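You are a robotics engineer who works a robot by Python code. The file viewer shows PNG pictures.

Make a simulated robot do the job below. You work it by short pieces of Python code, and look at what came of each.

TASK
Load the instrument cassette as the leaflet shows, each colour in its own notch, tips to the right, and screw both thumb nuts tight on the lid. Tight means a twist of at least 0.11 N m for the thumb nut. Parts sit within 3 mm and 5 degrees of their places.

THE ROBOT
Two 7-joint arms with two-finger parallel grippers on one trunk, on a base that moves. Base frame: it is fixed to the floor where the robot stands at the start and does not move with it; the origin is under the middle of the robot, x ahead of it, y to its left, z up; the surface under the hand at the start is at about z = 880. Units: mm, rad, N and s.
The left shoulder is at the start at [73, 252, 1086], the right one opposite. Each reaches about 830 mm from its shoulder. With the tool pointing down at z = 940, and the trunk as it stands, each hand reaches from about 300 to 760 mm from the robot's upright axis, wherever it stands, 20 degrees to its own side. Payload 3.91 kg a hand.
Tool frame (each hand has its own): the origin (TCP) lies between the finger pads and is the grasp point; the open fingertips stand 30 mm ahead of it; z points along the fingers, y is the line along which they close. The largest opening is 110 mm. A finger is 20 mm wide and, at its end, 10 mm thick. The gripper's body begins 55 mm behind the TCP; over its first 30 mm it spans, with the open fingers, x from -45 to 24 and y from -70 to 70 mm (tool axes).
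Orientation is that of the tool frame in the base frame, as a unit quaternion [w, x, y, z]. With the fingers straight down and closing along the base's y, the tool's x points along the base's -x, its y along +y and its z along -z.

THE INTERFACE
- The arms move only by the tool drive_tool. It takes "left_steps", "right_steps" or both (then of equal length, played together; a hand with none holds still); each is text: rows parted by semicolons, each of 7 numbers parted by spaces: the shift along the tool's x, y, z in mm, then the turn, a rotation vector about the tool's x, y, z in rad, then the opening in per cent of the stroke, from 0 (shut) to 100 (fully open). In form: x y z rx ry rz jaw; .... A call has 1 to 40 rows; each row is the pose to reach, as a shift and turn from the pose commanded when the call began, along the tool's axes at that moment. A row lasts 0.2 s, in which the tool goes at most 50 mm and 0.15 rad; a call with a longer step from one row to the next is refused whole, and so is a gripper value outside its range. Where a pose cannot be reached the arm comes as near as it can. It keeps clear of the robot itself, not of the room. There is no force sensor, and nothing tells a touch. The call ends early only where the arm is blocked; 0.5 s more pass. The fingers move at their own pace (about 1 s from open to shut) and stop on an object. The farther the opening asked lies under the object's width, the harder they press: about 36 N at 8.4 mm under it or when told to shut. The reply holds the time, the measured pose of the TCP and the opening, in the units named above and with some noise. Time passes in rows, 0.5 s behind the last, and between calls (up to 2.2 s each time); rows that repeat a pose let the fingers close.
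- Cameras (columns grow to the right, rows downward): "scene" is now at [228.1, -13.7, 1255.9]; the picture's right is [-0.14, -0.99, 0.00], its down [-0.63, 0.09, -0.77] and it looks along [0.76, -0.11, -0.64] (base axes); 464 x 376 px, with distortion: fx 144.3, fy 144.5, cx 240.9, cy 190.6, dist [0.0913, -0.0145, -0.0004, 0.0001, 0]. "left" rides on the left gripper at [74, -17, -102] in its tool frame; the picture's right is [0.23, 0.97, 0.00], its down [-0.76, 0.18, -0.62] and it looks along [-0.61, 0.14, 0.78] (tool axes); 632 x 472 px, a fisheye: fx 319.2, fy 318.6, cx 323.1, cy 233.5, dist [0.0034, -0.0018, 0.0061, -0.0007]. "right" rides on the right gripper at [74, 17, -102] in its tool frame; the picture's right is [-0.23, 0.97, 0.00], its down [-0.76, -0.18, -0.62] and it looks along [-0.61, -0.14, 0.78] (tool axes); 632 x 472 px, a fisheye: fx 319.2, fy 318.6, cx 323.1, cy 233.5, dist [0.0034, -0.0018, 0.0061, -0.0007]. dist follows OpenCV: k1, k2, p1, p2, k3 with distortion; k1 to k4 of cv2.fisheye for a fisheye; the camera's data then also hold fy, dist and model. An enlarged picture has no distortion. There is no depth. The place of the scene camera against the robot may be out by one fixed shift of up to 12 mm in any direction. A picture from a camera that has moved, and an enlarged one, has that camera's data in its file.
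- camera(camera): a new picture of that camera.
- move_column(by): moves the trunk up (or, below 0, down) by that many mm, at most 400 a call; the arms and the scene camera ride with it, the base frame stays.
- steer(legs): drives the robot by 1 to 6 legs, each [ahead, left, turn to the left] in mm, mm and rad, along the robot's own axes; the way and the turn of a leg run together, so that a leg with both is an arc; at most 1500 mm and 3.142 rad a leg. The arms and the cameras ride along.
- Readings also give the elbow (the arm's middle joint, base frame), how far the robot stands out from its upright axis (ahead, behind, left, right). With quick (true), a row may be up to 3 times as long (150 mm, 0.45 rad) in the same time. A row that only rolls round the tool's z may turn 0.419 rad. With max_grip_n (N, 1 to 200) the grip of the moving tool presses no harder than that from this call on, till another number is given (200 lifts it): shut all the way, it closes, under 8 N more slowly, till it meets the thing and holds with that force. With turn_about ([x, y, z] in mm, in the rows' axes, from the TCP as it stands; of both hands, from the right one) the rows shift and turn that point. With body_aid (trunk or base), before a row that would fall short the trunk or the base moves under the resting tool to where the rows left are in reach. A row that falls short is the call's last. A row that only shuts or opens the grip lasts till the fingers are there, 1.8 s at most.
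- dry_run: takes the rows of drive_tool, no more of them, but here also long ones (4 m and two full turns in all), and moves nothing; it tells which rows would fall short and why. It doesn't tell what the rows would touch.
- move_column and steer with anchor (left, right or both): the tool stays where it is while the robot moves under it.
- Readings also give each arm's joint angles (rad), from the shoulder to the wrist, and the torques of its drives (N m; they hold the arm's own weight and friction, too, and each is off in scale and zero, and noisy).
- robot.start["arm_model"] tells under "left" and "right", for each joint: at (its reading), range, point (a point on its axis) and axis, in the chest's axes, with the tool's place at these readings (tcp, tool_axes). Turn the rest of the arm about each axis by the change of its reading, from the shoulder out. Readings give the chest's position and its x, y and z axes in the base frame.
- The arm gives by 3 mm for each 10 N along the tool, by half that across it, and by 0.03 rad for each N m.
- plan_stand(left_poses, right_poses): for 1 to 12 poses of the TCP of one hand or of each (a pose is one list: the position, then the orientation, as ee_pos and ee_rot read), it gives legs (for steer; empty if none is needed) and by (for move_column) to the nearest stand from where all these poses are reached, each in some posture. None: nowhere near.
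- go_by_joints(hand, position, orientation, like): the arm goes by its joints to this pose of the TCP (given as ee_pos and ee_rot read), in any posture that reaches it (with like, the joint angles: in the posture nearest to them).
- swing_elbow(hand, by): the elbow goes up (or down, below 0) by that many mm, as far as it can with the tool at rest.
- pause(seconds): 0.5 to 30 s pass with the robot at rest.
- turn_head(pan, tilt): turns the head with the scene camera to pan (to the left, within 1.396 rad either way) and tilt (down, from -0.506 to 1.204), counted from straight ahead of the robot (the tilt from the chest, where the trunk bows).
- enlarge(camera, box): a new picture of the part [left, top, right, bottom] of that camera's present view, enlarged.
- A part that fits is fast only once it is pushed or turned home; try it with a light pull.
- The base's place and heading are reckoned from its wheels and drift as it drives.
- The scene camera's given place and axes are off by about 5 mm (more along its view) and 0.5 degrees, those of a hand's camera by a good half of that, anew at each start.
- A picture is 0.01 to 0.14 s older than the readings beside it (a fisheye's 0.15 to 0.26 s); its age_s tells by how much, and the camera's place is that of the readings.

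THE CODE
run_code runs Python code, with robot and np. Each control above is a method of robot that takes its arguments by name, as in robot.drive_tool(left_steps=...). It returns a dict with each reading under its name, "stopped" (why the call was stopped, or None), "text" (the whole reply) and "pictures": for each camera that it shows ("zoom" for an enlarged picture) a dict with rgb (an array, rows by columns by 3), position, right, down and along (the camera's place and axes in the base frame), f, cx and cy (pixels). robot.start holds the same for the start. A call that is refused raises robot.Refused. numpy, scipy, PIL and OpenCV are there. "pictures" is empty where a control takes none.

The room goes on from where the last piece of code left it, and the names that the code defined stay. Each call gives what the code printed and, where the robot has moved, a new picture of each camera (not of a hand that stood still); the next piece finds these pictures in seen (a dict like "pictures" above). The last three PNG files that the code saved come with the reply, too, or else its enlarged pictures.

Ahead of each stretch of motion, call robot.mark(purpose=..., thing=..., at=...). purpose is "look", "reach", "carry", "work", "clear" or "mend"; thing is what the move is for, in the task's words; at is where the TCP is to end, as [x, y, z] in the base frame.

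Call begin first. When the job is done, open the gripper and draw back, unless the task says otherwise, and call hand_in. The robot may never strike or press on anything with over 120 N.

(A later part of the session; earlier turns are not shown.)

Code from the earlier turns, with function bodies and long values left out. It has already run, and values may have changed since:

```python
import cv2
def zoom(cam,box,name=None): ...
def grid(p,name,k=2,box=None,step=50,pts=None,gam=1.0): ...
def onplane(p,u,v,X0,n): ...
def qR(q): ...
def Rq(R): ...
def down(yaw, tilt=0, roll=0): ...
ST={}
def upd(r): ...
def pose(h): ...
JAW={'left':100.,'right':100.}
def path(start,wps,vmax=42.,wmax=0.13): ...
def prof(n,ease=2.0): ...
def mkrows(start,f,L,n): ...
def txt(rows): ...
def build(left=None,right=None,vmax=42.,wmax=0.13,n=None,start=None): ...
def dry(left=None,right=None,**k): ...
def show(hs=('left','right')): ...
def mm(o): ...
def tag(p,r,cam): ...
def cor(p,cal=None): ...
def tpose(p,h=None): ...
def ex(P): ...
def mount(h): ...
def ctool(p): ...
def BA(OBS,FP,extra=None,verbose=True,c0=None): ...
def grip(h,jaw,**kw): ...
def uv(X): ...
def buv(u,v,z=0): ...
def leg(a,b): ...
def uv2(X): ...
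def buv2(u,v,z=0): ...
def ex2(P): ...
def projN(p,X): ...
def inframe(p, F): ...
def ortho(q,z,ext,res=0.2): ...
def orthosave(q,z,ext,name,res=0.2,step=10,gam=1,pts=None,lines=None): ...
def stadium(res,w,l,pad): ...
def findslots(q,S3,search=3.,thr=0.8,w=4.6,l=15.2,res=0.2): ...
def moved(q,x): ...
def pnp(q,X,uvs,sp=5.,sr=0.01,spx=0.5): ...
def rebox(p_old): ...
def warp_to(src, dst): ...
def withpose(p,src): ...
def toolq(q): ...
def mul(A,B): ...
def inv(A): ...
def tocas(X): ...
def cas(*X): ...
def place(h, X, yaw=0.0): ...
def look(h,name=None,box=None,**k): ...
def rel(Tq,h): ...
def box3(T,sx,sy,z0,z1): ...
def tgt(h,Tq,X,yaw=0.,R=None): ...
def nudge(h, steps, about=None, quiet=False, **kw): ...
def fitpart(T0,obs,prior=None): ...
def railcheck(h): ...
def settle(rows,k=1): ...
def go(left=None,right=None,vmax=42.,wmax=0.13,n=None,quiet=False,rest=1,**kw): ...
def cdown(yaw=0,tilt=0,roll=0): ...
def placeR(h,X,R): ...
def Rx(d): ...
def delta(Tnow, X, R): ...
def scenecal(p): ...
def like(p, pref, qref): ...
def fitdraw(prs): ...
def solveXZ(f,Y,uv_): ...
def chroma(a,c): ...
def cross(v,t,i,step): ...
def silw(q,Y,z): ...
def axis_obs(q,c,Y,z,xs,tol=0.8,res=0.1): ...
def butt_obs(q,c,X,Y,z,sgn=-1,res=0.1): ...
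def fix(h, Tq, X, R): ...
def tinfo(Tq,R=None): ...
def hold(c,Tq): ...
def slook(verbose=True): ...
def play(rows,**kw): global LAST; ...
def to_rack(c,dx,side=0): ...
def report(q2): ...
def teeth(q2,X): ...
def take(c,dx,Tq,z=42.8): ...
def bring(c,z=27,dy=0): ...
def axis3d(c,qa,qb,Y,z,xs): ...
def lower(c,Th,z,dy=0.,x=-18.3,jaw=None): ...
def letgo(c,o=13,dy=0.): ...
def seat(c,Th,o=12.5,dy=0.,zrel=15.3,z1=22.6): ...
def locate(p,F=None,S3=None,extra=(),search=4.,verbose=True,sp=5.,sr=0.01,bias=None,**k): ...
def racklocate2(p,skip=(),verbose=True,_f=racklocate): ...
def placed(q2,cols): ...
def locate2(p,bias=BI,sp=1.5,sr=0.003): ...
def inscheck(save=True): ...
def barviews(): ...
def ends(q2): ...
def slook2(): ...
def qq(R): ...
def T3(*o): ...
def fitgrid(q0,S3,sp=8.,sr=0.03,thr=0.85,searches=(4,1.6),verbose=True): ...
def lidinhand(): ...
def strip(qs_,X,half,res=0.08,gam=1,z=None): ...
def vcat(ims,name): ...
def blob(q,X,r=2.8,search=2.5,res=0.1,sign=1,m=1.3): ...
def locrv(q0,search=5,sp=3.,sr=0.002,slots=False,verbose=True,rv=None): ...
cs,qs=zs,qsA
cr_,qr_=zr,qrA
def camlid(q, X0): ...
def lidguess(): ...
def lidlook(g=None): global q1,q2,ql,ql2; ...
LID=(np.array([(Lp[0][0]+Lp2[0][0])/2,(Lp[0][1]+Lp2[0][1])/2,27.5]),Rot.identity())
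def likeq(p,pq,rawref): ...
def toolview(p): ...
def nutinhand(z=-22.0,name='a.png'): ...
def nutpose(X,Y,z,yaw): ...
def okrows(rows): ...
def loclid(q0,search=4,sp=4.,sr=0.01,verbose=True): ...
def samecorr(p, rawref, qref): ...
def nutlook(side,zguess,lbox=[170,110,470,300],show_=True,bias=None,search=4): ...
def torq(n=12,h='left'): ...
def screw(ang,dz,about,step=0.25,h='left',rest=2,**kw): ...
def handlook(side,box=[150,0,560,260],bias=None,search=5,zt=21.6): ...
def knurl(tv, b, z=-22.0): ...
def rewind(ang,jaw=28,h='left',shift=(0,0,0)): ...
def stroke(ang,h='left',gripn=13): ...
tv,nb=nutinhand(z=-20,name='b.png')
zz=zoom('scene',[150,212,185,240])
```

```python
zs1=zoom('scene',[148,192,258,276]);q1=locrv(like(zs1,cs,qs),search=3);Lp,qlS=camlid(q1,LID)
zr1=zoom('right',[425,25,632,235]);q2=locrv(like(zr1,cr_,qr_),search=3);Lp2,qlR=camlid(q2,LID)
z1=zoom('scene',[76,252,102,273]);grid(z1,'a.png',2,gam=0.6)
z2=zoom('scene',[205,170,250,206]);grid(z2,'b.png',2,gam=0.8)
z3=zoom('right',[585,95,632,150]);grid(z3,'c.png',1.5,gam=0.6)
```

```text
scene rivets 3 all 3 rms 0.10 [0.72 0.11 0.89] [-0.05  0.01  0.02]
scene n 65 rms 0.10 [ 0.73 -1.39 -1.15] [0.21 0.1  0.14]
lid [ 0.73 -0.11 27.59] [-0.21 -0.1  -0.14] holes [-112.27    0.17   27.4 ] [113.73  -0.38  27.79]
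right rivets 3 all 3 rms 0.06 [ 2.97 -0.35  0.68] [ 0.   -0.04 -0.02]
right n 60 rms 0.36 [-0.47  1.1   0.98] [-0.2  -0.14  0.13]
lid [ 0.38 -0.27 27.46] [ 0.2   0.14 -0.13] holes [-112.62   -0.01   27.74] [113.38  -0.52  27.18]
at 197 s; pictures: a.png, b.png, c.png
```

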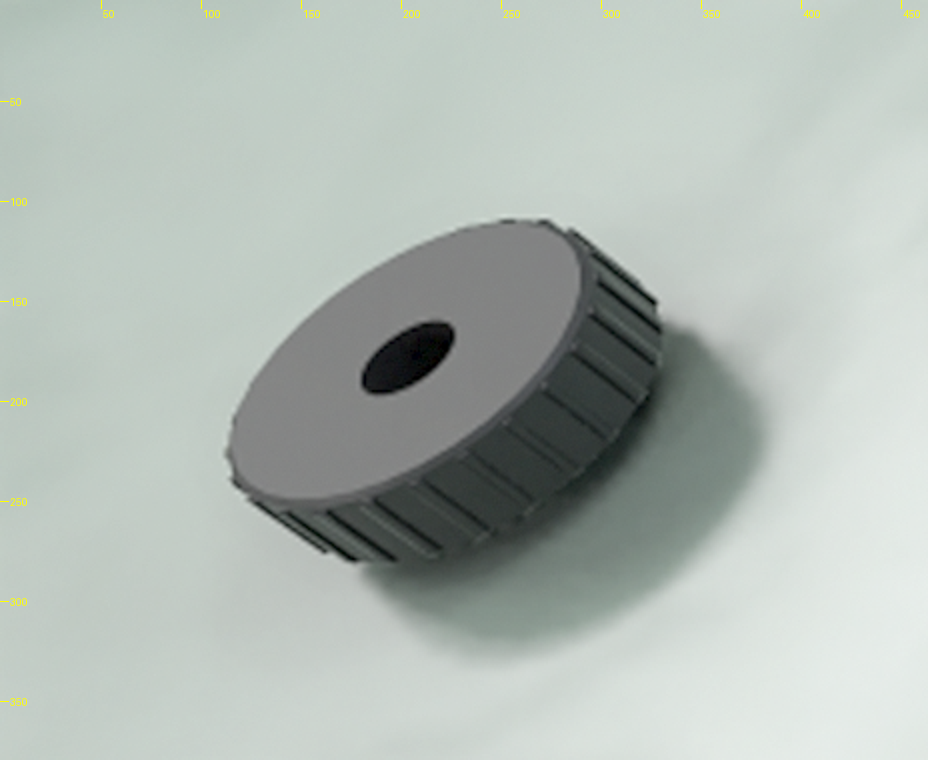

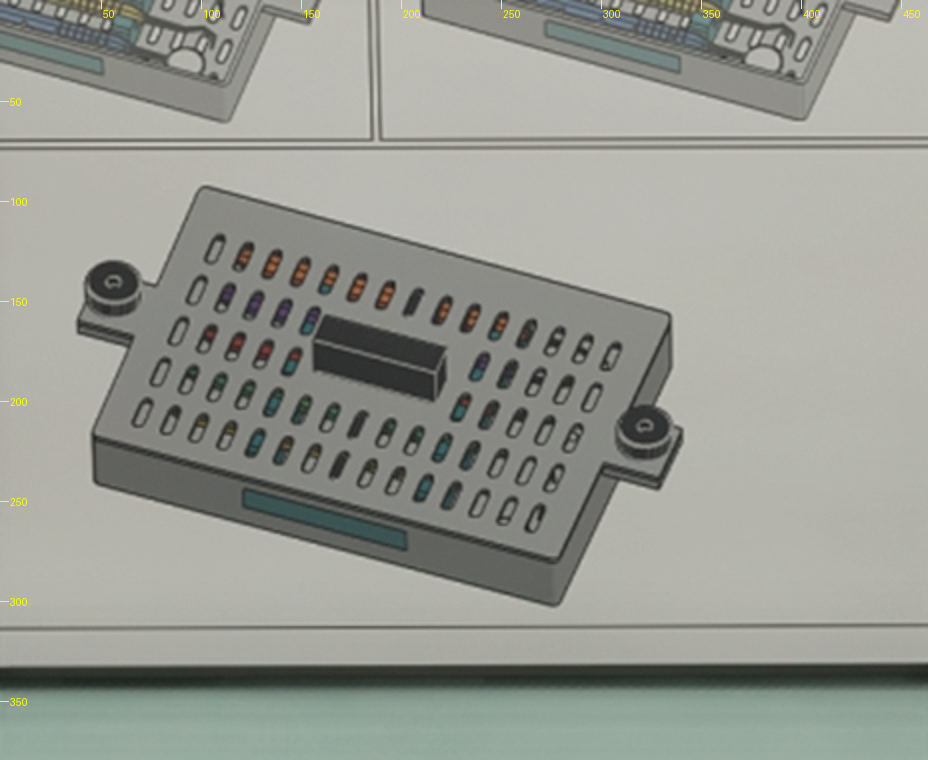

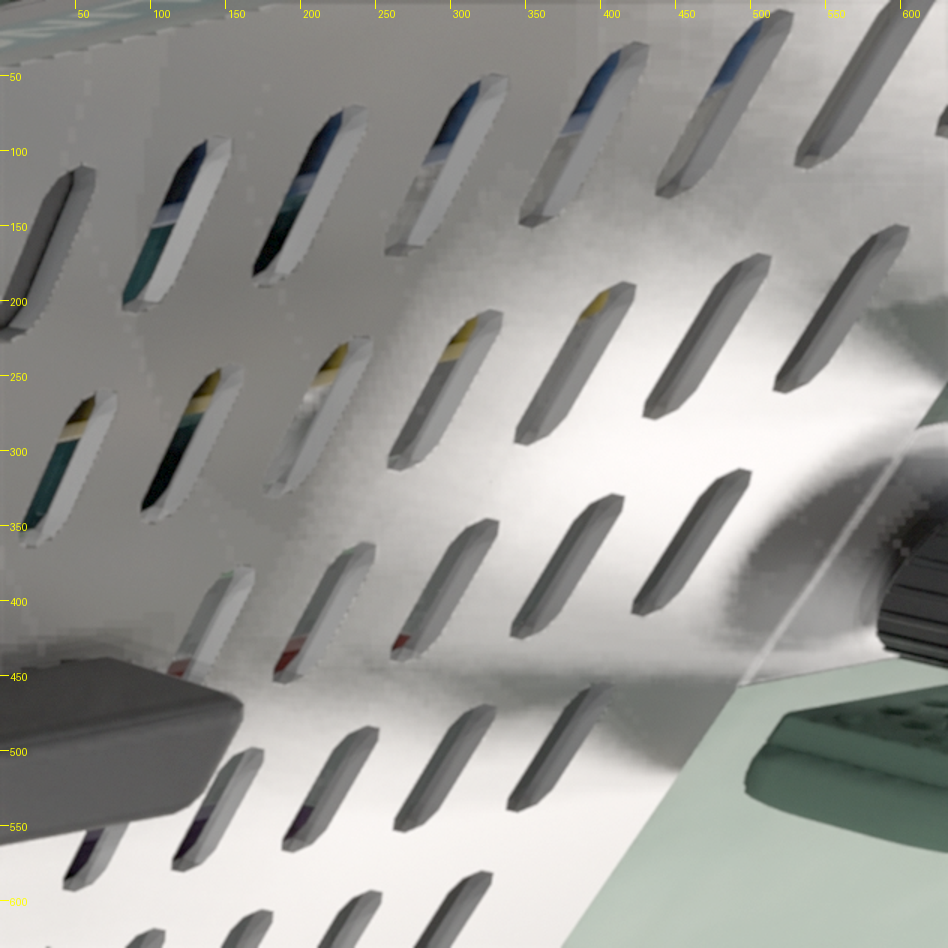

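```python
qn=samecorr(z1,zs1,q1)
b=blob(qn,[-271.5,-70,11],r=2.85,sign=-1,search=8);print(b)
c=b[0];v=np.array(qn['position'])-c;dirv=v[:2]/np.linalg.norm(v[:2]);slope=np.linalg.norm(v[:2])/v[2];print(dirv,slope)
def profile(q,c,L=50):
    v=np.array(q['position'])-c;dirv=v[:2]/np.linalg.norm(v[:2]);s=np.arange(-15,L,0.1)
    Pw=np.c_[c[0]+s*dirv[0],c[1]+s*dirv[1],np.full(len(s),c[2])];uv_=projN(q,Pw).astype(np.float32)
    g=cv2.remap(q['rgb'].astype(np.float32).mean(2),uv_[None,:,0],uv_[None,:,1],cv2.INTER_LINEAR)[0]
    return s,g,np.linalg.norm(v[:2]),v[2]
s,g,D,Hh=profile(qn,c,55)
print([(round(a,1),int(b_)) for a,b_ in zip(s[::5],g[::5])])
print(D,Hh)
orthosave(qn,c[2],(c[0]-15,c[0]+50,c[1]-40,c[1]+15),'a.png',res=0.07,step=5,gam=0.7)
zz=zoom('scene',[150,212,185,240]);qq_=inframe(samecorr(zz,zs1,q1),Lp)
b2=blob(qq_,[-112.8,0.6,14.8],r=2.85,sign=-1,search=4);print(b2);c2=b2[0]
orthosave(qq_,c2[2],(c2[0]-15,c2[0]+40,c2[1]-40,c2[1]+15),'b.png',res=0.07,step=5,gam=0.9)
s2,g2,D2,H2=profile(qq_,c2,45);print([(round(a,1),int(b_)) for a,b_ in zip(s2[::5],g2[::5])],D2,H2)
```

```text
(array([-269.8,  -70.4,   11. ]), array([203.61, 178.29]), 0.9804449677467346)
[ 0.9  -0.44] 1.089077576399744
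[(np.float64(-15.0), 167), (np.float64(-14.5), 167), (np.float64(-14.0), 167), (np.float64(-13.5), 166), (np.float64(-13.0), 166), (np.float64(-12.5), 166), (np.float64(-12.0), 167), (np.float64(-11.5), 167), (np.float64(-11.0), 171), (np.float64(-10.5), 144), (np.float64(-10.0), 83), (np.float64(-9.5), 86), (np.float64(-9.0), 86), (np.float64(-8.5), 85), (np.float64(-8.0), 85), (np.float64(-7.5), 86), (np.float64(-7.0), 85), (np.float64(-6.5), 85), (np.float64(-6.0), 85), (np.float64(-5.5), 85), (np.float64(-5.0), 86), (np.float64(-4.5), 85), (np.float64(-4.0), 85), (np.float64(-3.5), 85), (np.float64(-3.0), 76), (np.float64(-2.5), 7), (np.float64(-2.0), 5), (np.float64(-1.5), 5), (np.float64(-1.0), 3), (np.float64(-0.5), 3), (np.float64(-0.0), 2), (np.float64(0.5), 1), (np.float64(1.0), 1), (np.float64(1.5), 1), (np.float64(2.0), 0), (np.float64(2.5), 4), (np.float64(3.0), 69), (np.float64(3.5), 88), (np.float64(4.0), 85), (np.float64(4.5), 85), (np.float64(5.0), 86), (np.float64(5.5), 85), (np.float64(6.0), 85), (np.float64(6.5), 85), (np.float64(7.0), 85), (np.float64(7.5), 86), (np.float64(8.0), 86), (np.float64(8.5), 84), (np.float64(9.0), 85), (np.float64(9.5), 85), (np.float64(10.0), 86), (np.float64(10.5), 59), (np.float64(11.0), 33), (np.float64(11.5), 26), (np.float64(12.0), 22), (np.float64(12.5), 17), (np.float64(13.0), 15), (np.float64(13.5), 16), (np.float64(14.0), 17), (np.float64(14.5), 16), (np.float64(15.0), 15), (np.float64(15.5), 15), (np.float64(16.0), 15), (np.float64(16.5), 14), (np.float64(17.0), 14), (np.float64(17.5), 13), (np.float64(18.0), 14), (np.float64(18.5), 16), (np.float64(19.0), 14), (np.float64(19.5), 14), (np.float64(20.0), 16), (np.float64(20.5), 19), (np.float64(21.0), 12), (np.float64(21.5), 10), (np.float64(22.0), 13), (np.float64(22.5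), 16), (np.float64(23.0), 23), (np.float64(23.5), 34), (np.float64(24.0), 44), (np.float64(24.5), 54), (np.float64(25.0), 64), (np.float64(25.5), 70), (np.float64(26.0), 72), (np.float64(26.5), 73), (np.float64(27.0), 74), (np.float64(27.5), 73), (np.float64(28.0), 75), (np.float64(28.5), 76), (np.float64(29.0), 77), (np.float64(29.5), 80), (np.float64(30.0), 79), (np.float64(30.5), 81), (np.float64(31.0), 82), (np.float64(31.5), 85), (np.float64(32.0), 88), (np.float64(32.5), 91), (np.float64(33.0), 95), (np.float64(33.5), 100), (np.float64(34.0), 107), (np.float64(34.5), 119), (np.float64(35.0), 138), (np.float64(35.5), 156), (np.float64(36.0), 172), (np.float64(36.5), 185), (np.float64(37.0), 191), (np.float64(37.5), 193), (np.float64(38.0), 195), (np.float64(38.5), 194), (np.float64(39.0), 194), (np.float64(39.5), 196), (np.float64(40.0), 196), (np.float64(40.5), 196), (np.float64(41.0), 196), (np.float64(41.5), 196), (np.float64(42.0), 198), (np.float64(42.5), 200), (np.float64(43.0), 201), (np.float64(43.5), 203), (np.float64(44.0), 205), (np.float64(44.5), 205), (np.float64(45.0), 206), (np.float64(45.5), 207), (np.float64(46.0), 208), (np.float64(46.5), 208), (np.float64(47.0), 209), (np.float64(47.5), 209), (np.float64(48.0), 211), (np.float64(48.5), 212), (np.float64(49.0), 212), (np.float64(49.5), 214), (np.float64(50.0), 214), (np.float64(50.5), 214), (np.float64(51.0), 216), (np.float64(51.5), 216), (np.float64(52.0), 216), (np.float64(52.5), 217), (np.float64(53.0), 217), (np.float64(53.5), 217), (np.float64(54.0), 218), (np.float64(54.5), 218)]
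406.8283582724308 373.5531490945923
(array([-112.7,    0.3,   14.8]), array([194.57, 200.4 ]), 0.9759616255760193)
[(np.float64(-15.0), 138), (np.float64(-14.5), 138), (np.float64(-14.0), 138), (np.float64(-13.5), 138), (np.float64(-13.0), 138), (np.float64(-12.5), 138), (np.float64(-12.0), 137), (np.float64(-11.5), 135), (np.float64(-11.0), 141), (np.float64(-10.5), 100), (np.float64(-10.0), 48), (np.float64(-9.5), 50), (np.float64(-9.0), 51), (np.float64(-8.5), 51), (np.float64(-8.0), 50), (np.float64(-7.5), 51), (np.float64(-7.0), 51), (np.float64(-6.5), 51), (np.float64(-6.0), 52), (np.float64(-5.5), 51), (np.float64(-5.0), 52), (np.float64(-4.5), 51), (np.float64(-4.0), 50), (np.float64(-3.5), 53), (np.float64(-3.0), 38), (np.float64(-2.5), 4), (np.float64(-2.0), 1), (np.float64(-1.5), 0), (np.float64(-1.0), 1), (np.float64(-0.5), 1), (np.float64(-0.0), 0), (np.float64(0.5), 1), (np.float64(1.0), 0), (np.float64(1.5), 0), (np.float64(2.0), 0), (np.float64(2.5), 5), (np.float64(3.0), 42), (np.float64(3.5), 55), (np.float64(4.0), 54), (np.float64(4.5), 54), (np.float64(5.0), 53), (np.float64(5.5), 54), (np.float64(6.0), 54), (np.float64(6.5), 54), (np.float64(7.0), 54), (np.float64(7.5), 55), (np.float64(8.0), 54), (np.float64(8.5), 55), (np.float64(9.0), 54), (np.float64(9.5), 55), (np.float64(10.0), 55), (np.float64(10.5), 40), (np.float64(11.0), 27), (np.float64(11.5), 18), (np.float64(12.0), 10), (np.float64(12.5), 11), (np.float64(13.0), 11), (np.float64(13.5), 11), (np.float64(14.0), 11), (np.float64(14.5), 10), (np.float64(15.0), 9), (np.float64(15.5), 11), (np.float64(16.0), 10), (np.float64(16.5), 12), (np.float64(17.0), 12), (np.float64(17.5), 10), (np.float64(18.0), 11), (np.float64(18.5), 11), (np.float64(19.0), 12), (np.float64(19.5), 8), (np.float64(20.0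), 5), (np.float64(20.5), 6), (np.float64(21.0), 13), (np.float64(21.5), 16), (np.float64(22.0), 20), (np.float64(22.5), 18), (np.float64(23.0), 23), (np.float64(23.5), 31), (np.float64(24.0), 46), (np.float64(24.5), 57), (np.float64(25.0), 60), (np.float64(25.5), 64), (np.float64(26.0), 68), (np.float64(26.5), 70), (np.float64(27.0), 68), (np.float64(27.5), 67), (np.float64(28.0), 67), (np.float64(28.5), 68), (np.float64(29.0), 69), (np.float64(29.5), 70), (np.float64(30.0), 71), (np.float64(30.5), 100), (np.float64(31.0), 116), (np.float64(31.5), 79), (np.float64(32.0), 61), (np.float64(32.5), 69), (np.float64(33.0), 96), (np.float64(33.5), 115), (np.float64(34.0), 121), (np.float64(34.5), 130), (np.float64(35.0), 137), (np.float64(35.5), 142), (np.float64(36.0), 144), (np.float64(36.5), 146), (np.float64(37.0), 144), (np.float64(37.5), 143), (np.float64(38.0), 139), (np.float64(38.5), 134), (np.float64(39.0), 128), (np.float64(39.5), 120), (np.float64(40.0), 112), (np.float64(40.5), 108), (np.float64(41.0), 102), (np.float64(41.5), 97), (np.float64(42.0), 95), (np.float64(42.5), 95), (np.float64(43.0), 92), (np.float64(43.5), 88), (np.float64(44.0), 86), (np.float64(44.5), 86)] 326.228214819822 341.1005498064558
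at 197 s; pictures: a.png, b.png
```

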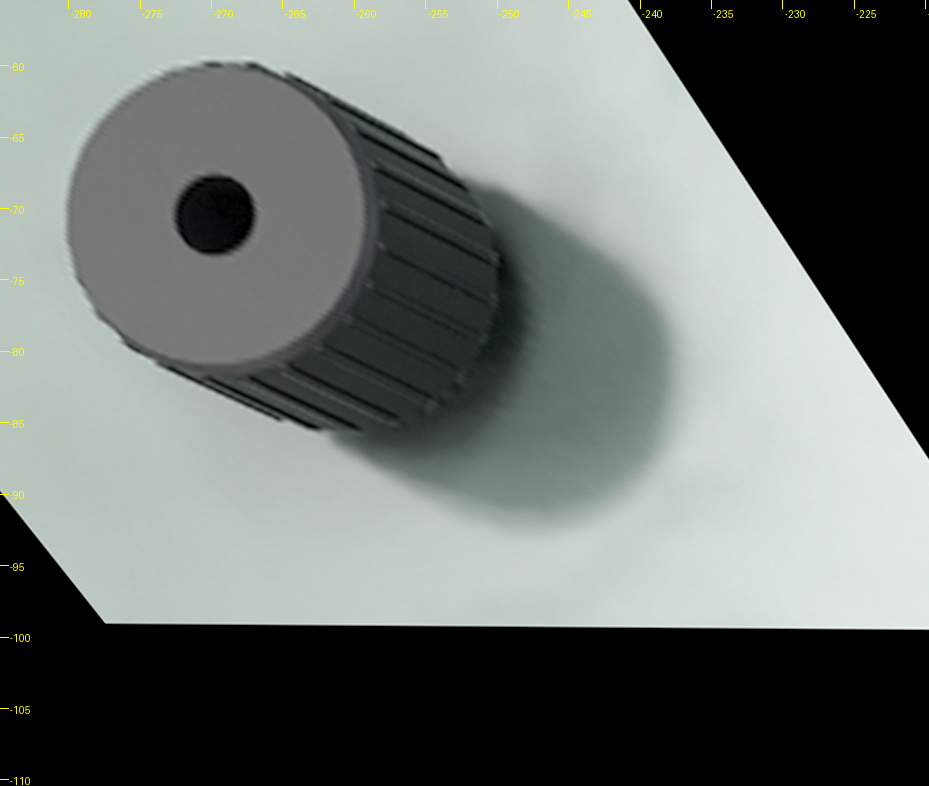

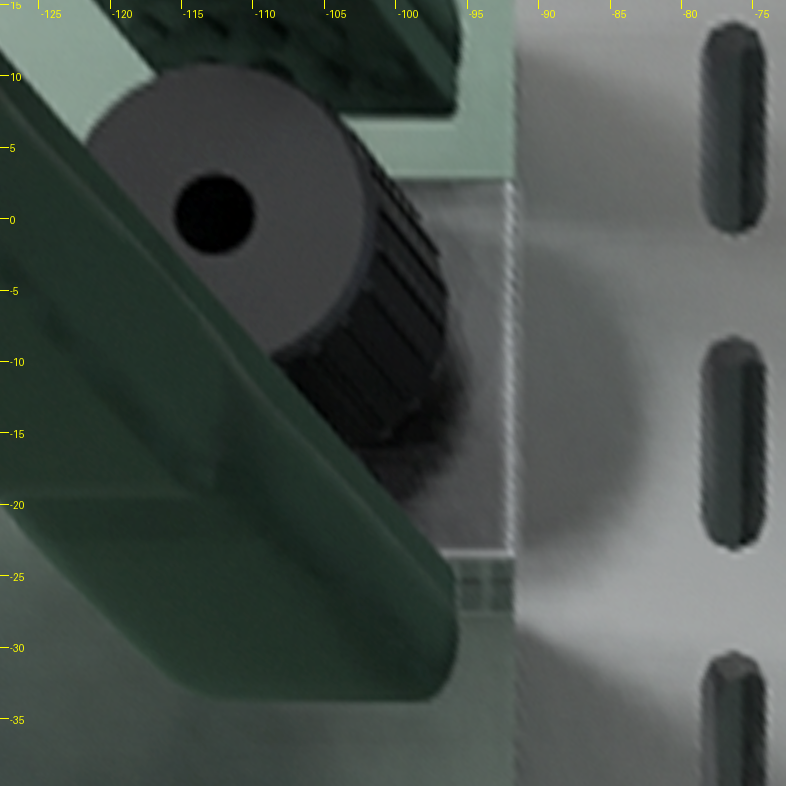

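```python
tv,nb=nutinhand(z=-20,name='a.png');print(knurl(tv,nb,-20))
r=play({'left':np.array([[0,0,0,0,0,0,0],[0,0,0,0,0,0.2,0],[0,0,0,0,0,0.39,0],[0,0,0,0,0,0.39,0]],float)},max_grip_n=13);show(['left']);print(ST['left_joint torques'])
tv,nb=nutinhand(z=-20,name='b.png');print(knurl(tv,nb,-20))
```

```text
nut in hand (y,x) [  1.    0.2 -20. ] 0.8132317066192627
(-4.69651289662541, 0.03166741250023711)
left [1157.8 -461.8  944.4] yaw,tilt,roll [-34.69  -0.35   0.73] open 20.0 q [2.477, 0.812, -1.866, 2.028, -1.368, 1.436, 2.332]
[12.03, -1.99, 6.26, -1.9, 0.05, 0.1, 0.07]
nut in hand (y,x) [  0.4   0.3 -20. ] 0.6352327466011047
(-4.940907632237695, 0.02478444535856687)
at 199 s; pictures: scene, left, a.png, b.png
```

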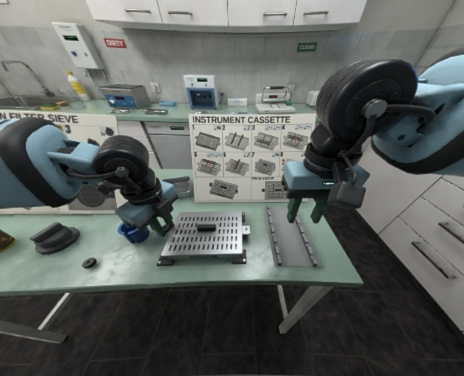

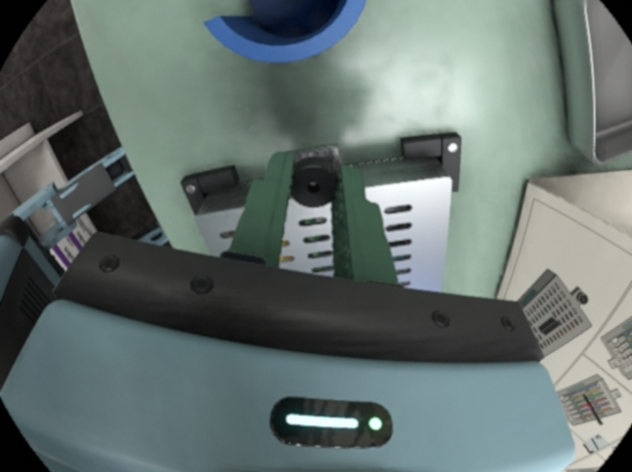

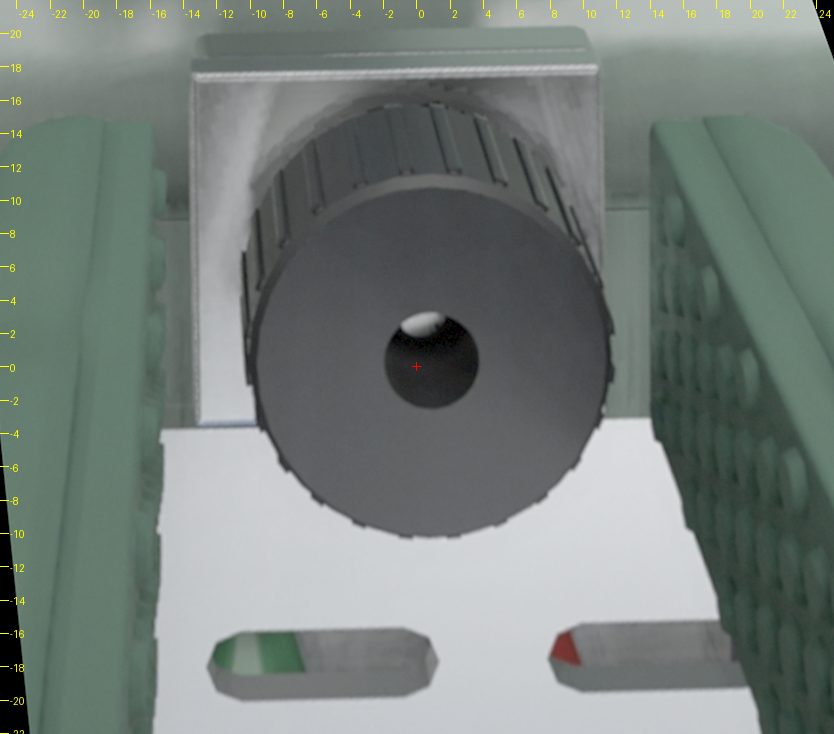

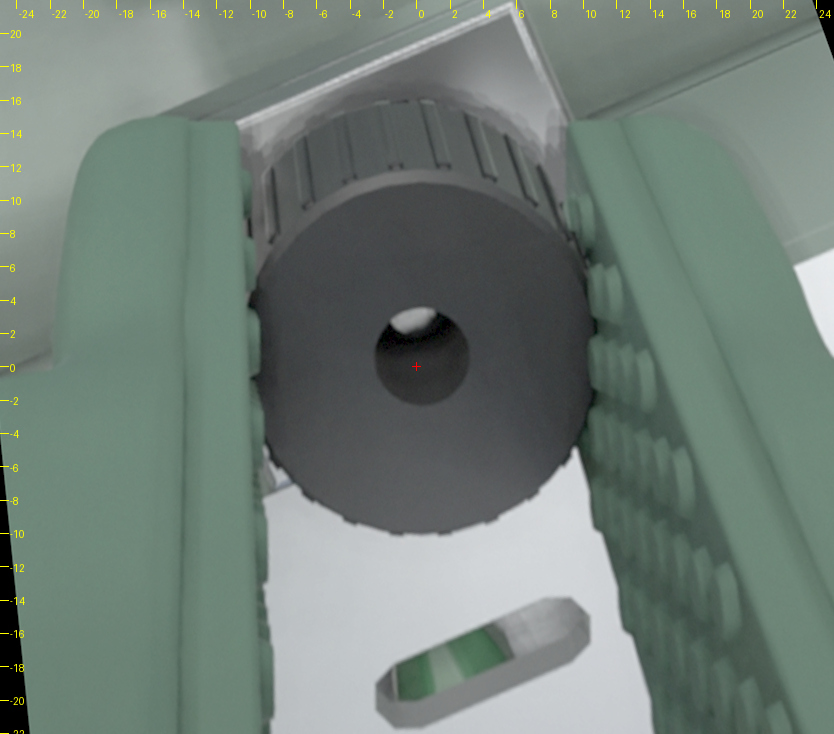

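```python
def roll(ang,h='left',rest=1):
    n=int(np.ceil(abs(ang)/0.40))+1;s=prof(n)
    while np.diff(np.r_[0,s]).max()*abs(ang)>0.415:n+=1;s=prof(n)
    rows=[[0,0,0,0,0,ang*t,JAW[h]] for t in list(s)+[1]*rest]
    r=play({h:np.array(rows,float)});print('t',ST['time'],'rows',len(rows));show([h]);print(ST[h+'_joint torques'],{k:r[k] for k in r if 'allow' in k});return r
r=roll(5.2)
tv,nb=nutinhand(z=-20,name='b.png');print(knurl(tv,nb,-20))
qL,T=handlook('L',box=[60,0,470,260],zt=20)
```

```text
t 202.1 rows 16
left [1157.6 -461.2  944. ] yaw,tilt,roll [27.4   0.61  0.56] open 20.0 q [2.278, 0.836, -1.616, 2.026, -1.449, 1.587, -2.847]
[11.55, -2.04, 7.02, -0.78, 0.28, -0.65, -0.04] {"left joints allow a turn about the tool's z of": [0.175, -5.934]}
nut in hand (y,x) [  0.4   0.1 -20. ] 0.7867479920387268
(-4.77325214295815, 0.03657248491814209)
left rivets 1 all 21 rms 0.40 [ 3.39 -3.05  1.29] [-0.27  0.25  3.9 ]
tool [-112.52    0.55   34.64] z axis [-0.16  0.5 ]
nut at depth 22 [-112.25    1.86   12.65] on the axis [-113.15    0.63   15.18] in hand [ 0.6 -1. ]
at 202 s; pictures: scene, left, b.png
```

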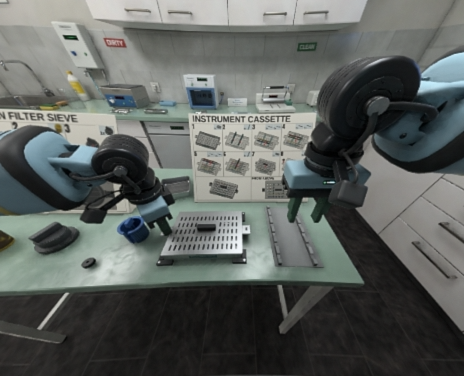

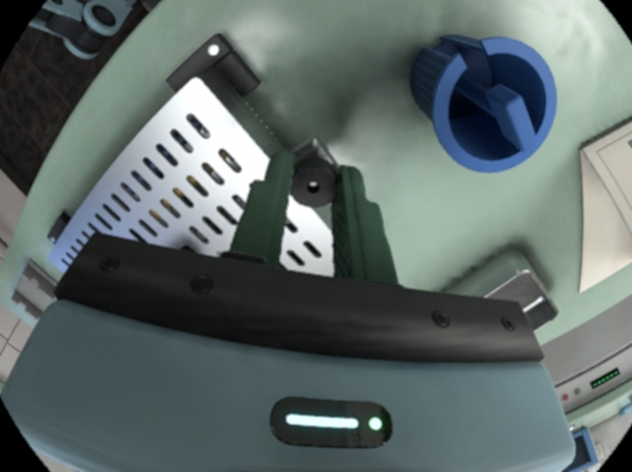

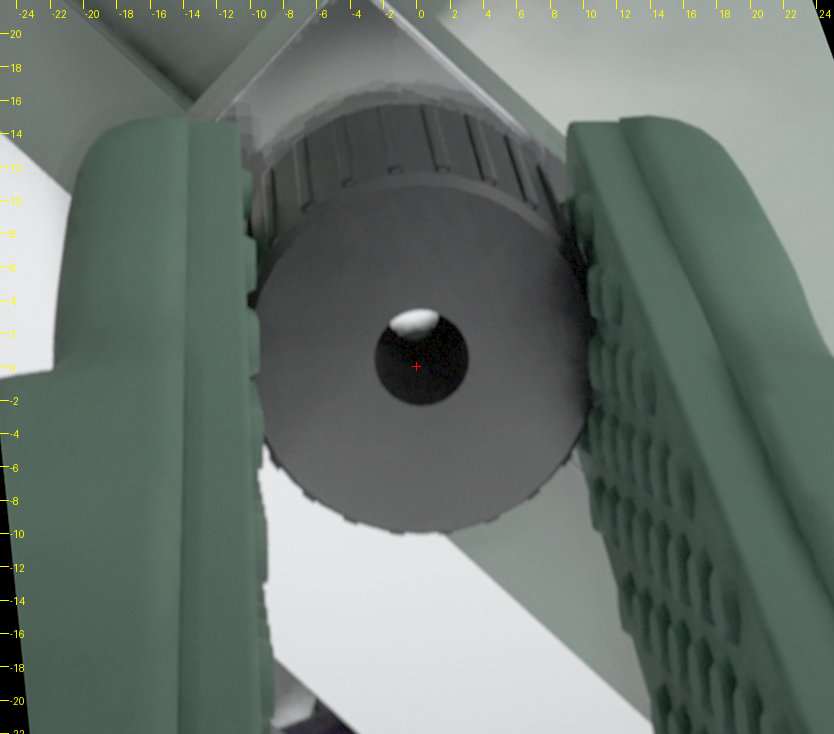

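```python
def gauge(zz,zs1,q1,S,z0):
    q=samecorr(zz,zs1,q1);b=blob(q,[S[0],S[1],27.5+z0],r=2.85,sign=-1,search=4,res=0.05)
    c=np.array(q['position']);d=b[0]-c;t=(S-c[:2])@d[:2]/(d[:2]@d[:2]);P=c+t*d;return P-[0,0,27.5],b[2]
SL=np.array([-112.4,-0.1])
print('before',gauge(zz,zs1,q1,SL,14.8))
r=rewind(5.6)
def height(S,z0,box):
    zs1=zoom('scene',[148,192,258,276]);q1=locrv(like(zs1,cs,qs),search=3,verbose=False);zz=zoom('scene',box);g=gauge(zz,zs1,q1,S,z0);print('top',g);grid(zz,'c.png',2.2,gam=0.7);return g
g=height(SL,14,[150,212,185,240])
tv,nb=nutinhand(z=-20,name='b.png');print(knurl(tv,nb,-20))
```

```text
before (array([-111.86,    0.35,   14.94]), 0.9747457504272461)
t 206.2 rows 19
left [1157.2 -461.7  943.2] yaw,tilt,roll [-11.48   0.02   0.92] open 31.0 q [2.51, 0.81, -1.883, 2.026, -1.349, 1.431, 2.728]
{"left joints allow a turn about the tool's z of": [5.76, -0.349]}
top (array([-112.46,   -0.15,   13.66]), 0.9690884351730347)
nut in hand (y,x) [  0.2   0.8 -20. ] 0.6422212719917297
(4.089361574395871, 0.020430261863417044)
at 206 s; pictures: scene, left, c.png, b.png
```

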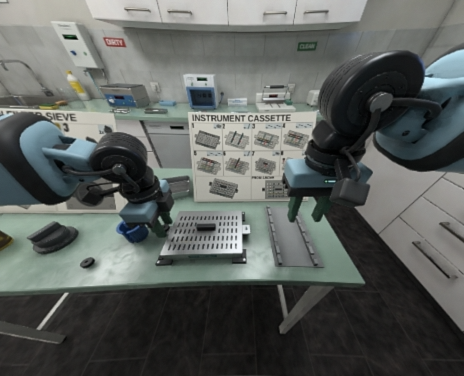

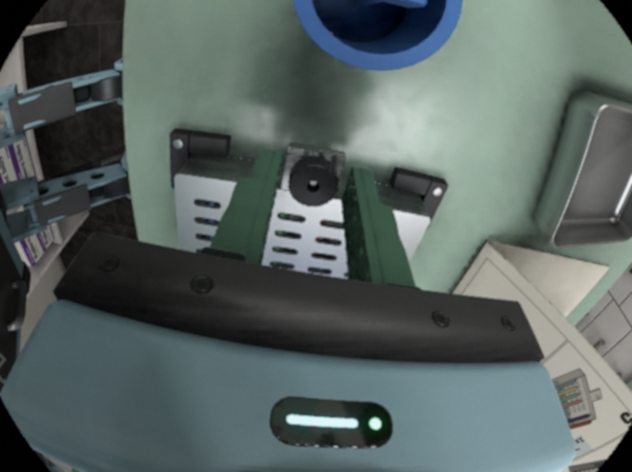

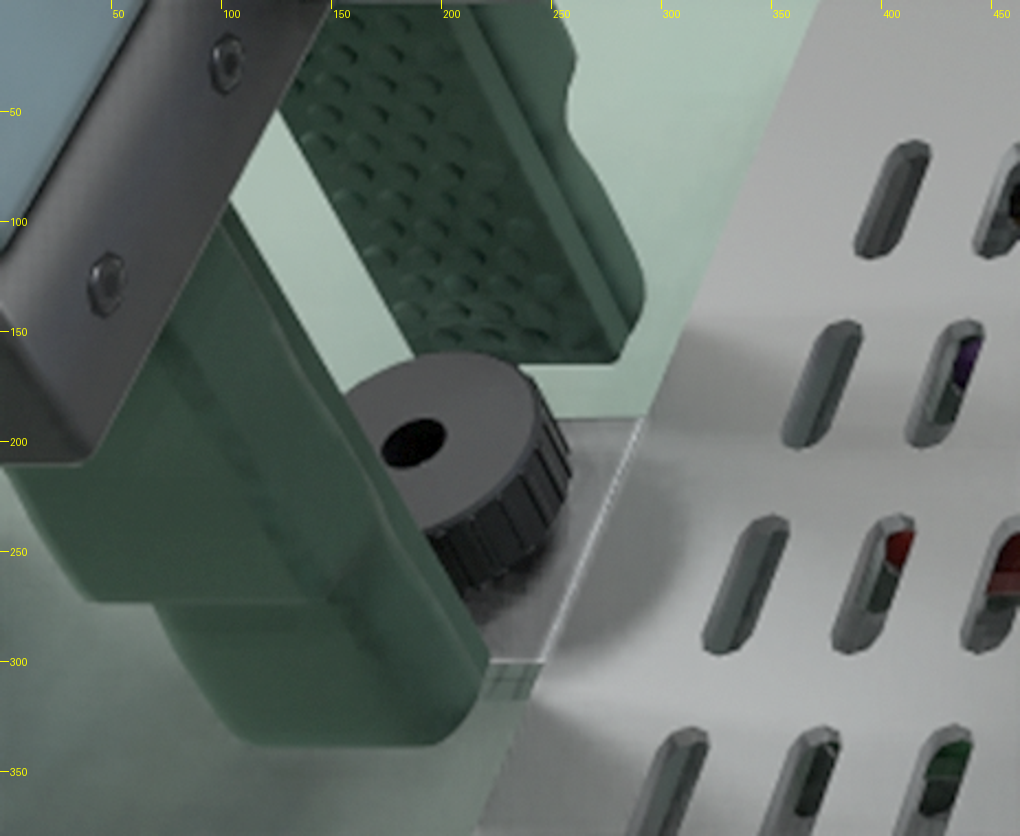

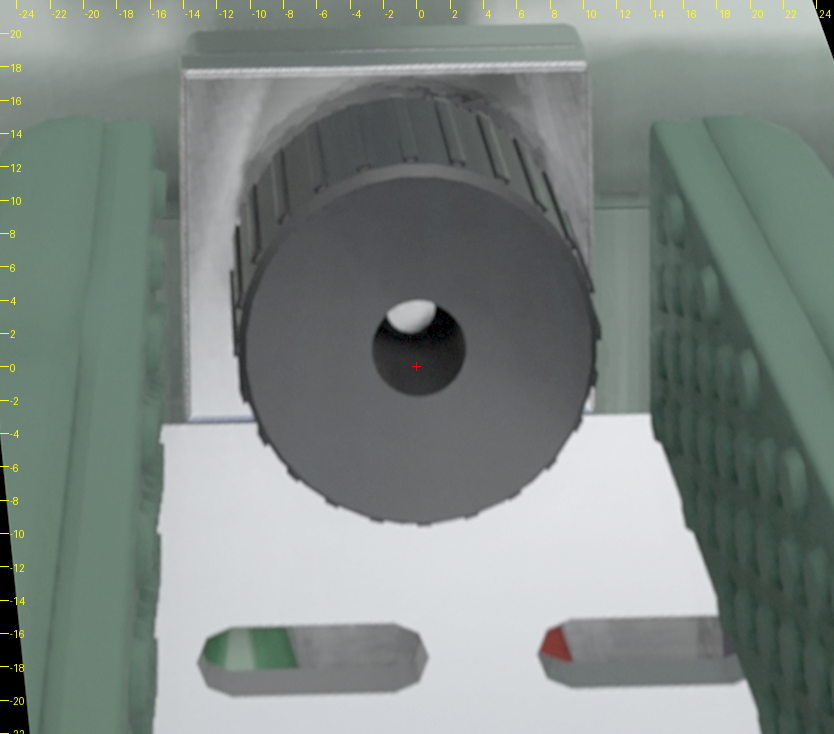

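```python
def nutcentre(tv,z):
    # centre from the outer rim (robust when the stud shows in the hole)
    a=np.radians(np.r_[np.arange(200,341,5)]);c=np.array([0.3,0.5]);pts=[]
    g=tv['rgb'].astype(np.float32).mean(2)
    b=blob(tv,[0,0,z],r=2.85,sign=-1,search=4)[0];return b
r=stroke(5.63)
tv,nb=nutinhand(z=-20.5,name='b.png');print(knurl(tv,nb,-20.5))
```

```text
t 210.8 rows 18
left [1157.4 -462.1  942.9] yaw,tilt,roll [25.65  0.35  0.51] open 20.0 q [2.274, 0.834, -1.606, 2.021, -1.447, 1.597, -2.876]
[12.04, -2.33, 7.27, -1.48, 0.21, -0.66, -0.04] {"left joints allow a turn about the tool's z of": [0.0, -5.934]}
nut in hand (y,x) [  0.5  -0.6 -20.5] 0.603644847869873
(-4.656156117191617, 0.024325381406875405)
at 211 s; pictures: scene, left, b.png
```

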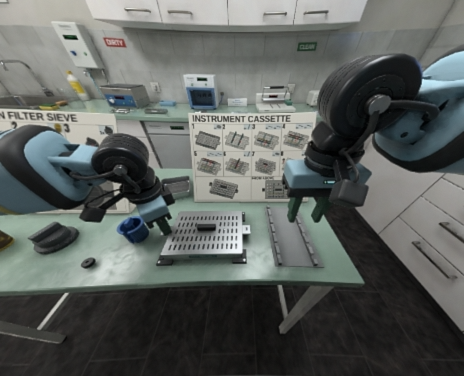

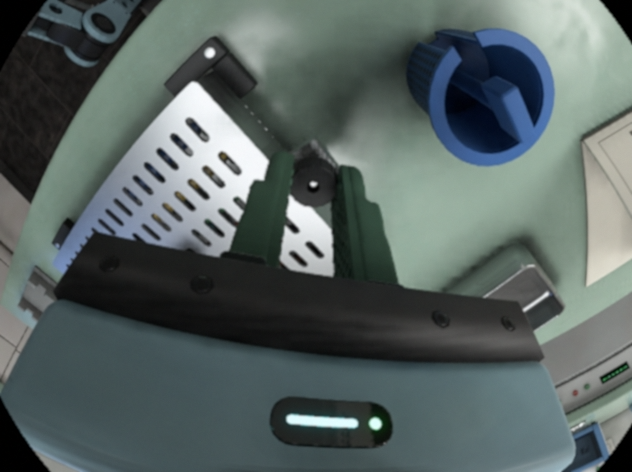

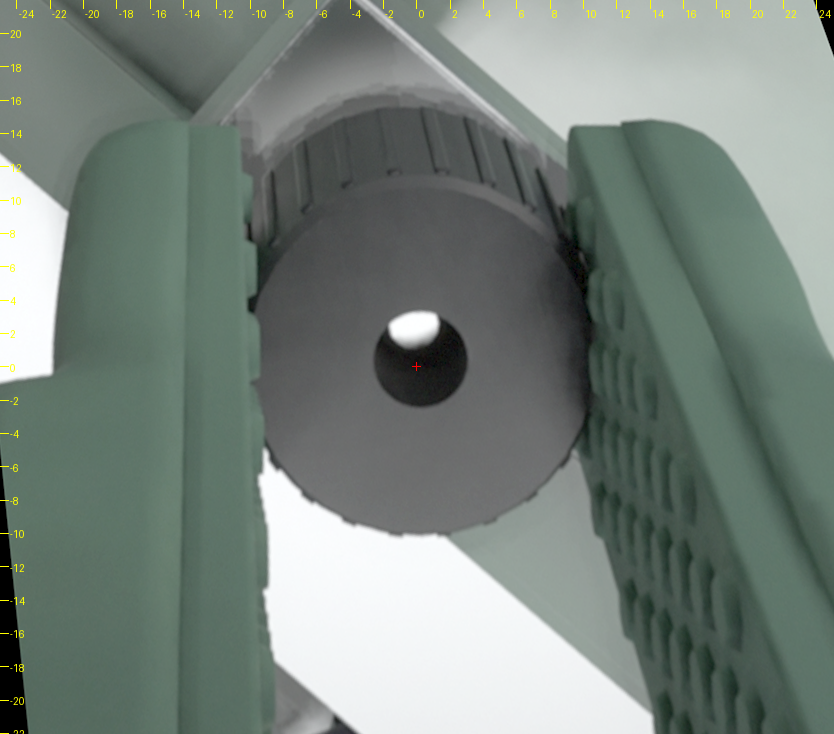

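```python
r=rewind(5.76)
g=height(SL,13.2,[150,212,185,240])
tv,nb=nutinhand(z=-20.5,name='b.png');print(knurl(tv,nb,-20.5))
```

```text
t 215.1 rows 19
left [1157.6 -461.3  942.3] yaw,tilt,roll [-3.9   0.09  0.69] open 30.9 q [2.513, 0.805, -1.897, 2.025, -1.347, 1.421, 2.862]
{"left joints allow a turn about the tool's z of": [5.76, -0.175]}
top (array([-111.78,    0.41,   13.39]), 0.7296863198280334)
nut in hand (y,x) [  1.2   0.3 -20.5] 0.5347371697425842
(-4.661015207562643, 0.03158456022852035)
at 215 s; pictures: scene, left, c.png, b.png
```

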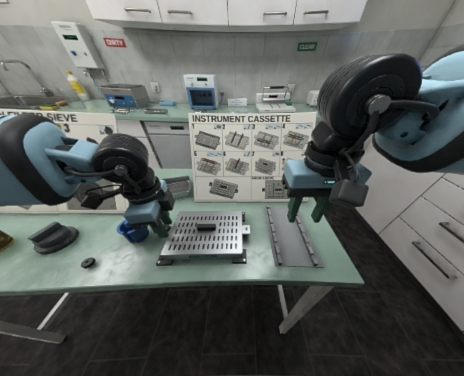

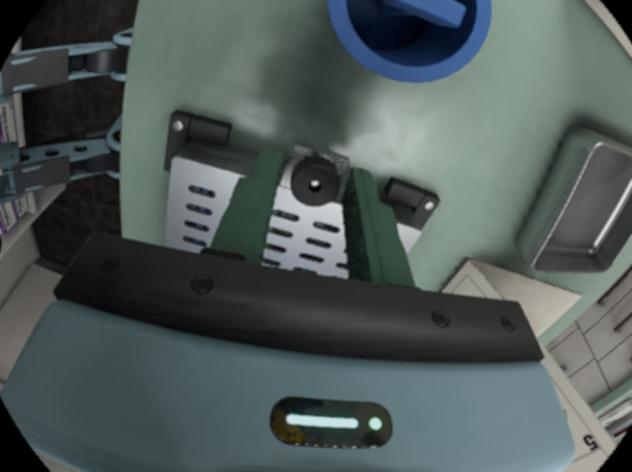

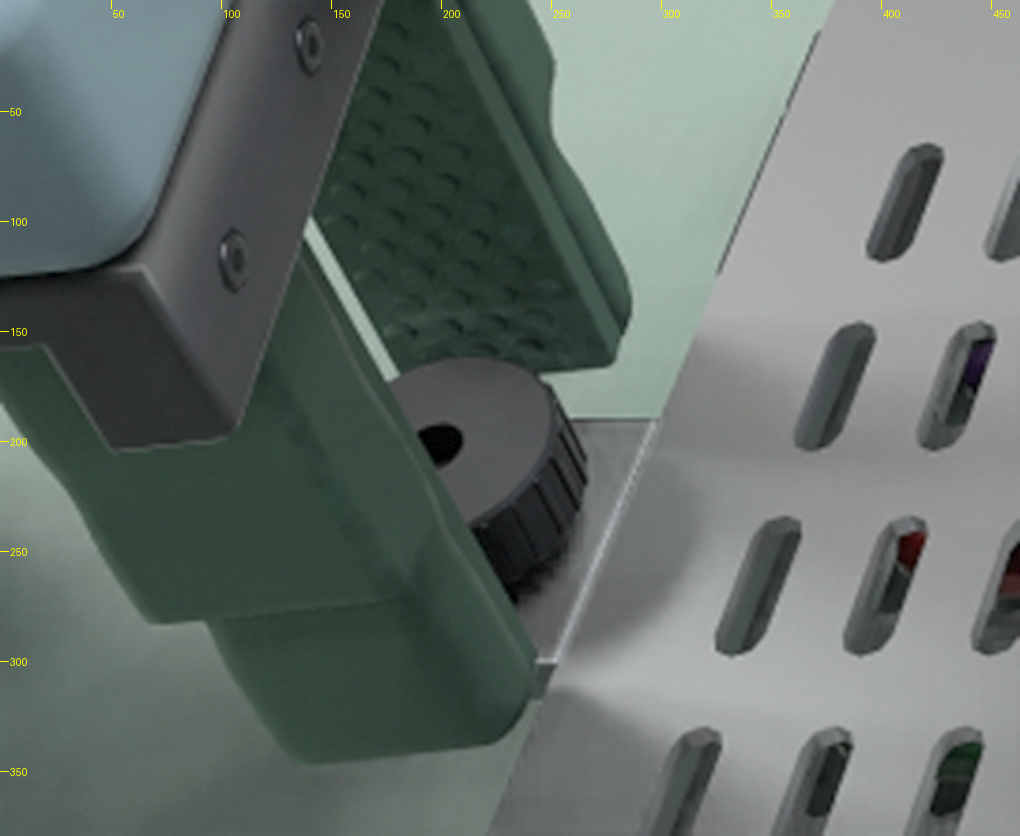

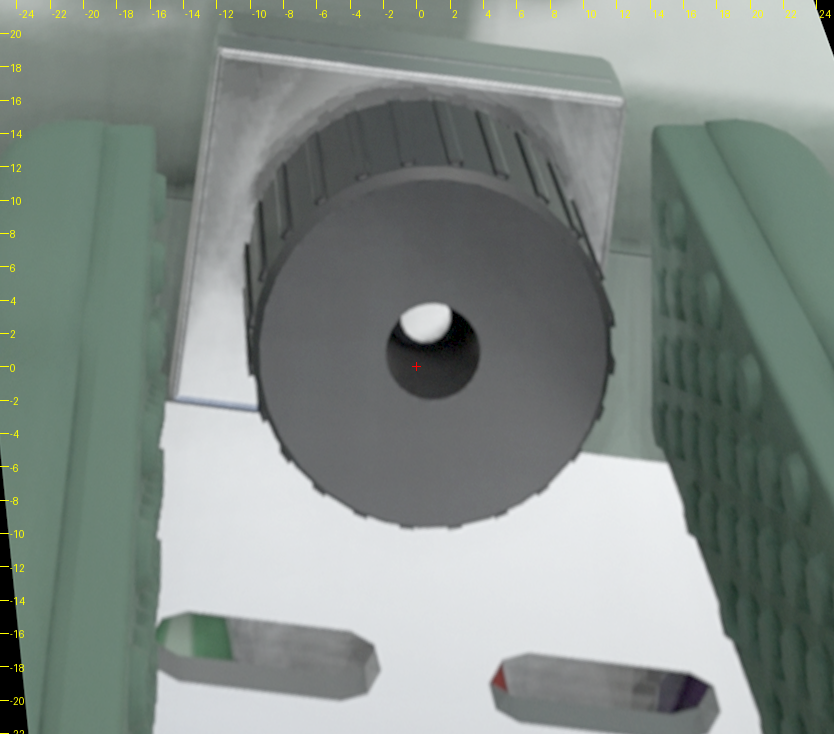

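```python
def phase(z=-20.8,name='b.png'):
    zl=zoom('left',[258,125,378,245]);tv=toolview(zl)
    orthosave(tv,z,(-25,25,-22,22),name,res=0.06,step=2,gam=0.55,pts=[(0,0)])
    # centre from the far rim and the pads
    g=ortho(tv,z,(-1.5,2.5,-14,-6),0.05).astype(np.float32).mean((1,2));j=np.abs(np.diff(g)).argmax();yb=-6-(j+.5)*0.05
    b=np.array([0.3,yb+10.5]);k=knurl(tv,b,z);print('centre',b,'phase',k);return k[0]
def stroke(ang,h='left',gripn=13):
    rows=[[0,0,0,0,0,0,0]]
    n=int(np.ceil(abs(ang)/0.40))+1;s=prof(n)
    while np.diff(np.r_[0,s]).max()*abs(ang)>0.415:n+=1;s=prof(n)
    rows+=[[0,0,0,0,0,ang*t,0] for t in list(s)+[1,1]]
    r=play({h:np.array(rows,float)},max_grip_n=gripn);print('t',ST['time'],'rows',len(rows));show([h]);print(ST[h+'_joint torques'],{k:r[k] for k in r if 'allow' in k});return r
r=stroke(2.75,gripn=14);ph=phase()
```

```text
t 218.0 rows 12
left [1156.7 -462.1  942.9] yaw,tilt,roll [-162.06   -0.33   -0.64] open 20.9 q [2.384, 0.831, -1.737, 2.028, -1.403, 1.52, 0.119]
[11.98, -2.94, 7.65, -0.58, 0.8, -1.23, -0.03] {"left joints allow a turn about the tool's z of": [3.142, -2.967]}
centre [0.3  0.97] phase (-2.8649878629929337, 0.02695369469724716)
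at 218 s; pictures: scene, left, b.png
```

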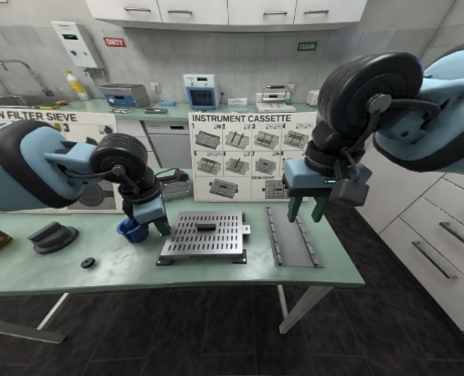

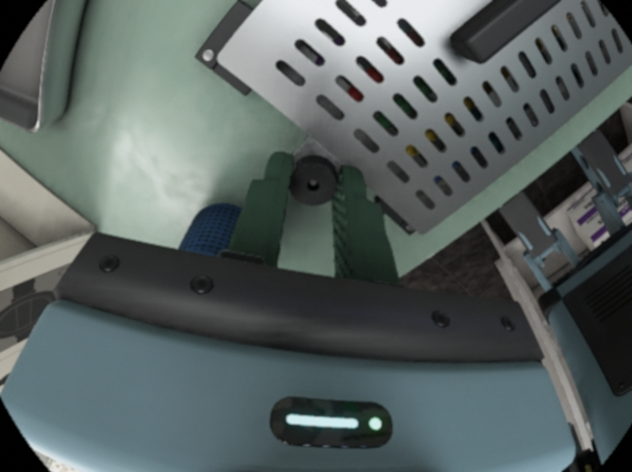

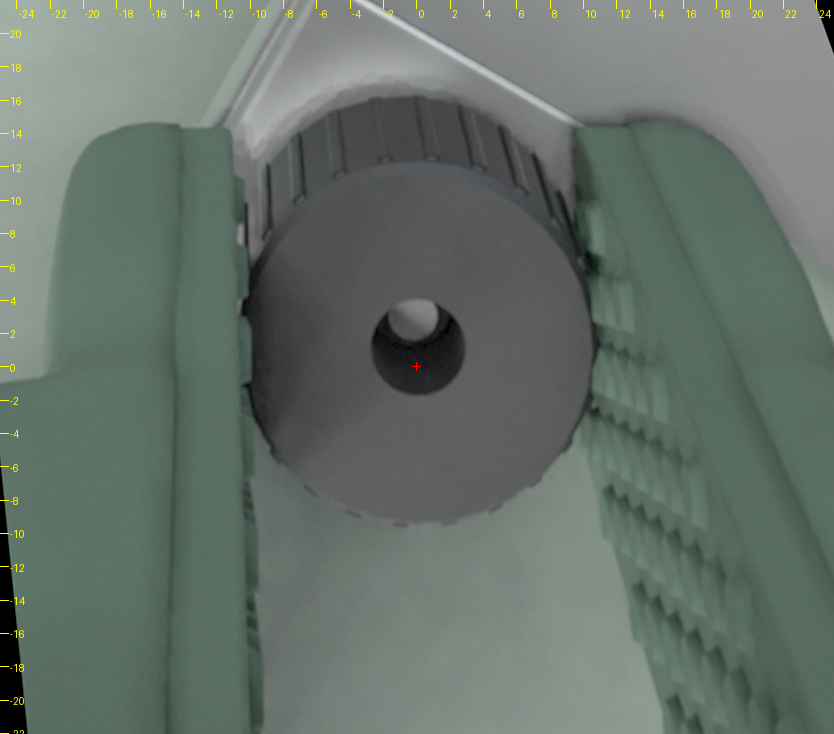

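```python
r=roll(1.44,rest=2);ph=phase()
```

```text
t 220.1 rows 8
left [1157.5 -463.2  944.3] yaw,tilt,roll [115.99   0.46  -0.52] open 20.9 q [2.34, 0.834, -1.681, 2.026, -1.417, 1.55, -1.309]
[11.82, -0.57, 6.8, -1.92, 0.01, -0.17, 0.01] {"left joints allow a turn about the tool's z of": [1.571, -4.363]}
centre [ 0.3  -0.93] phase (6.958303869598033, 0.02574806636279915)
at 220 s; pictures: scene, left, b.png
```

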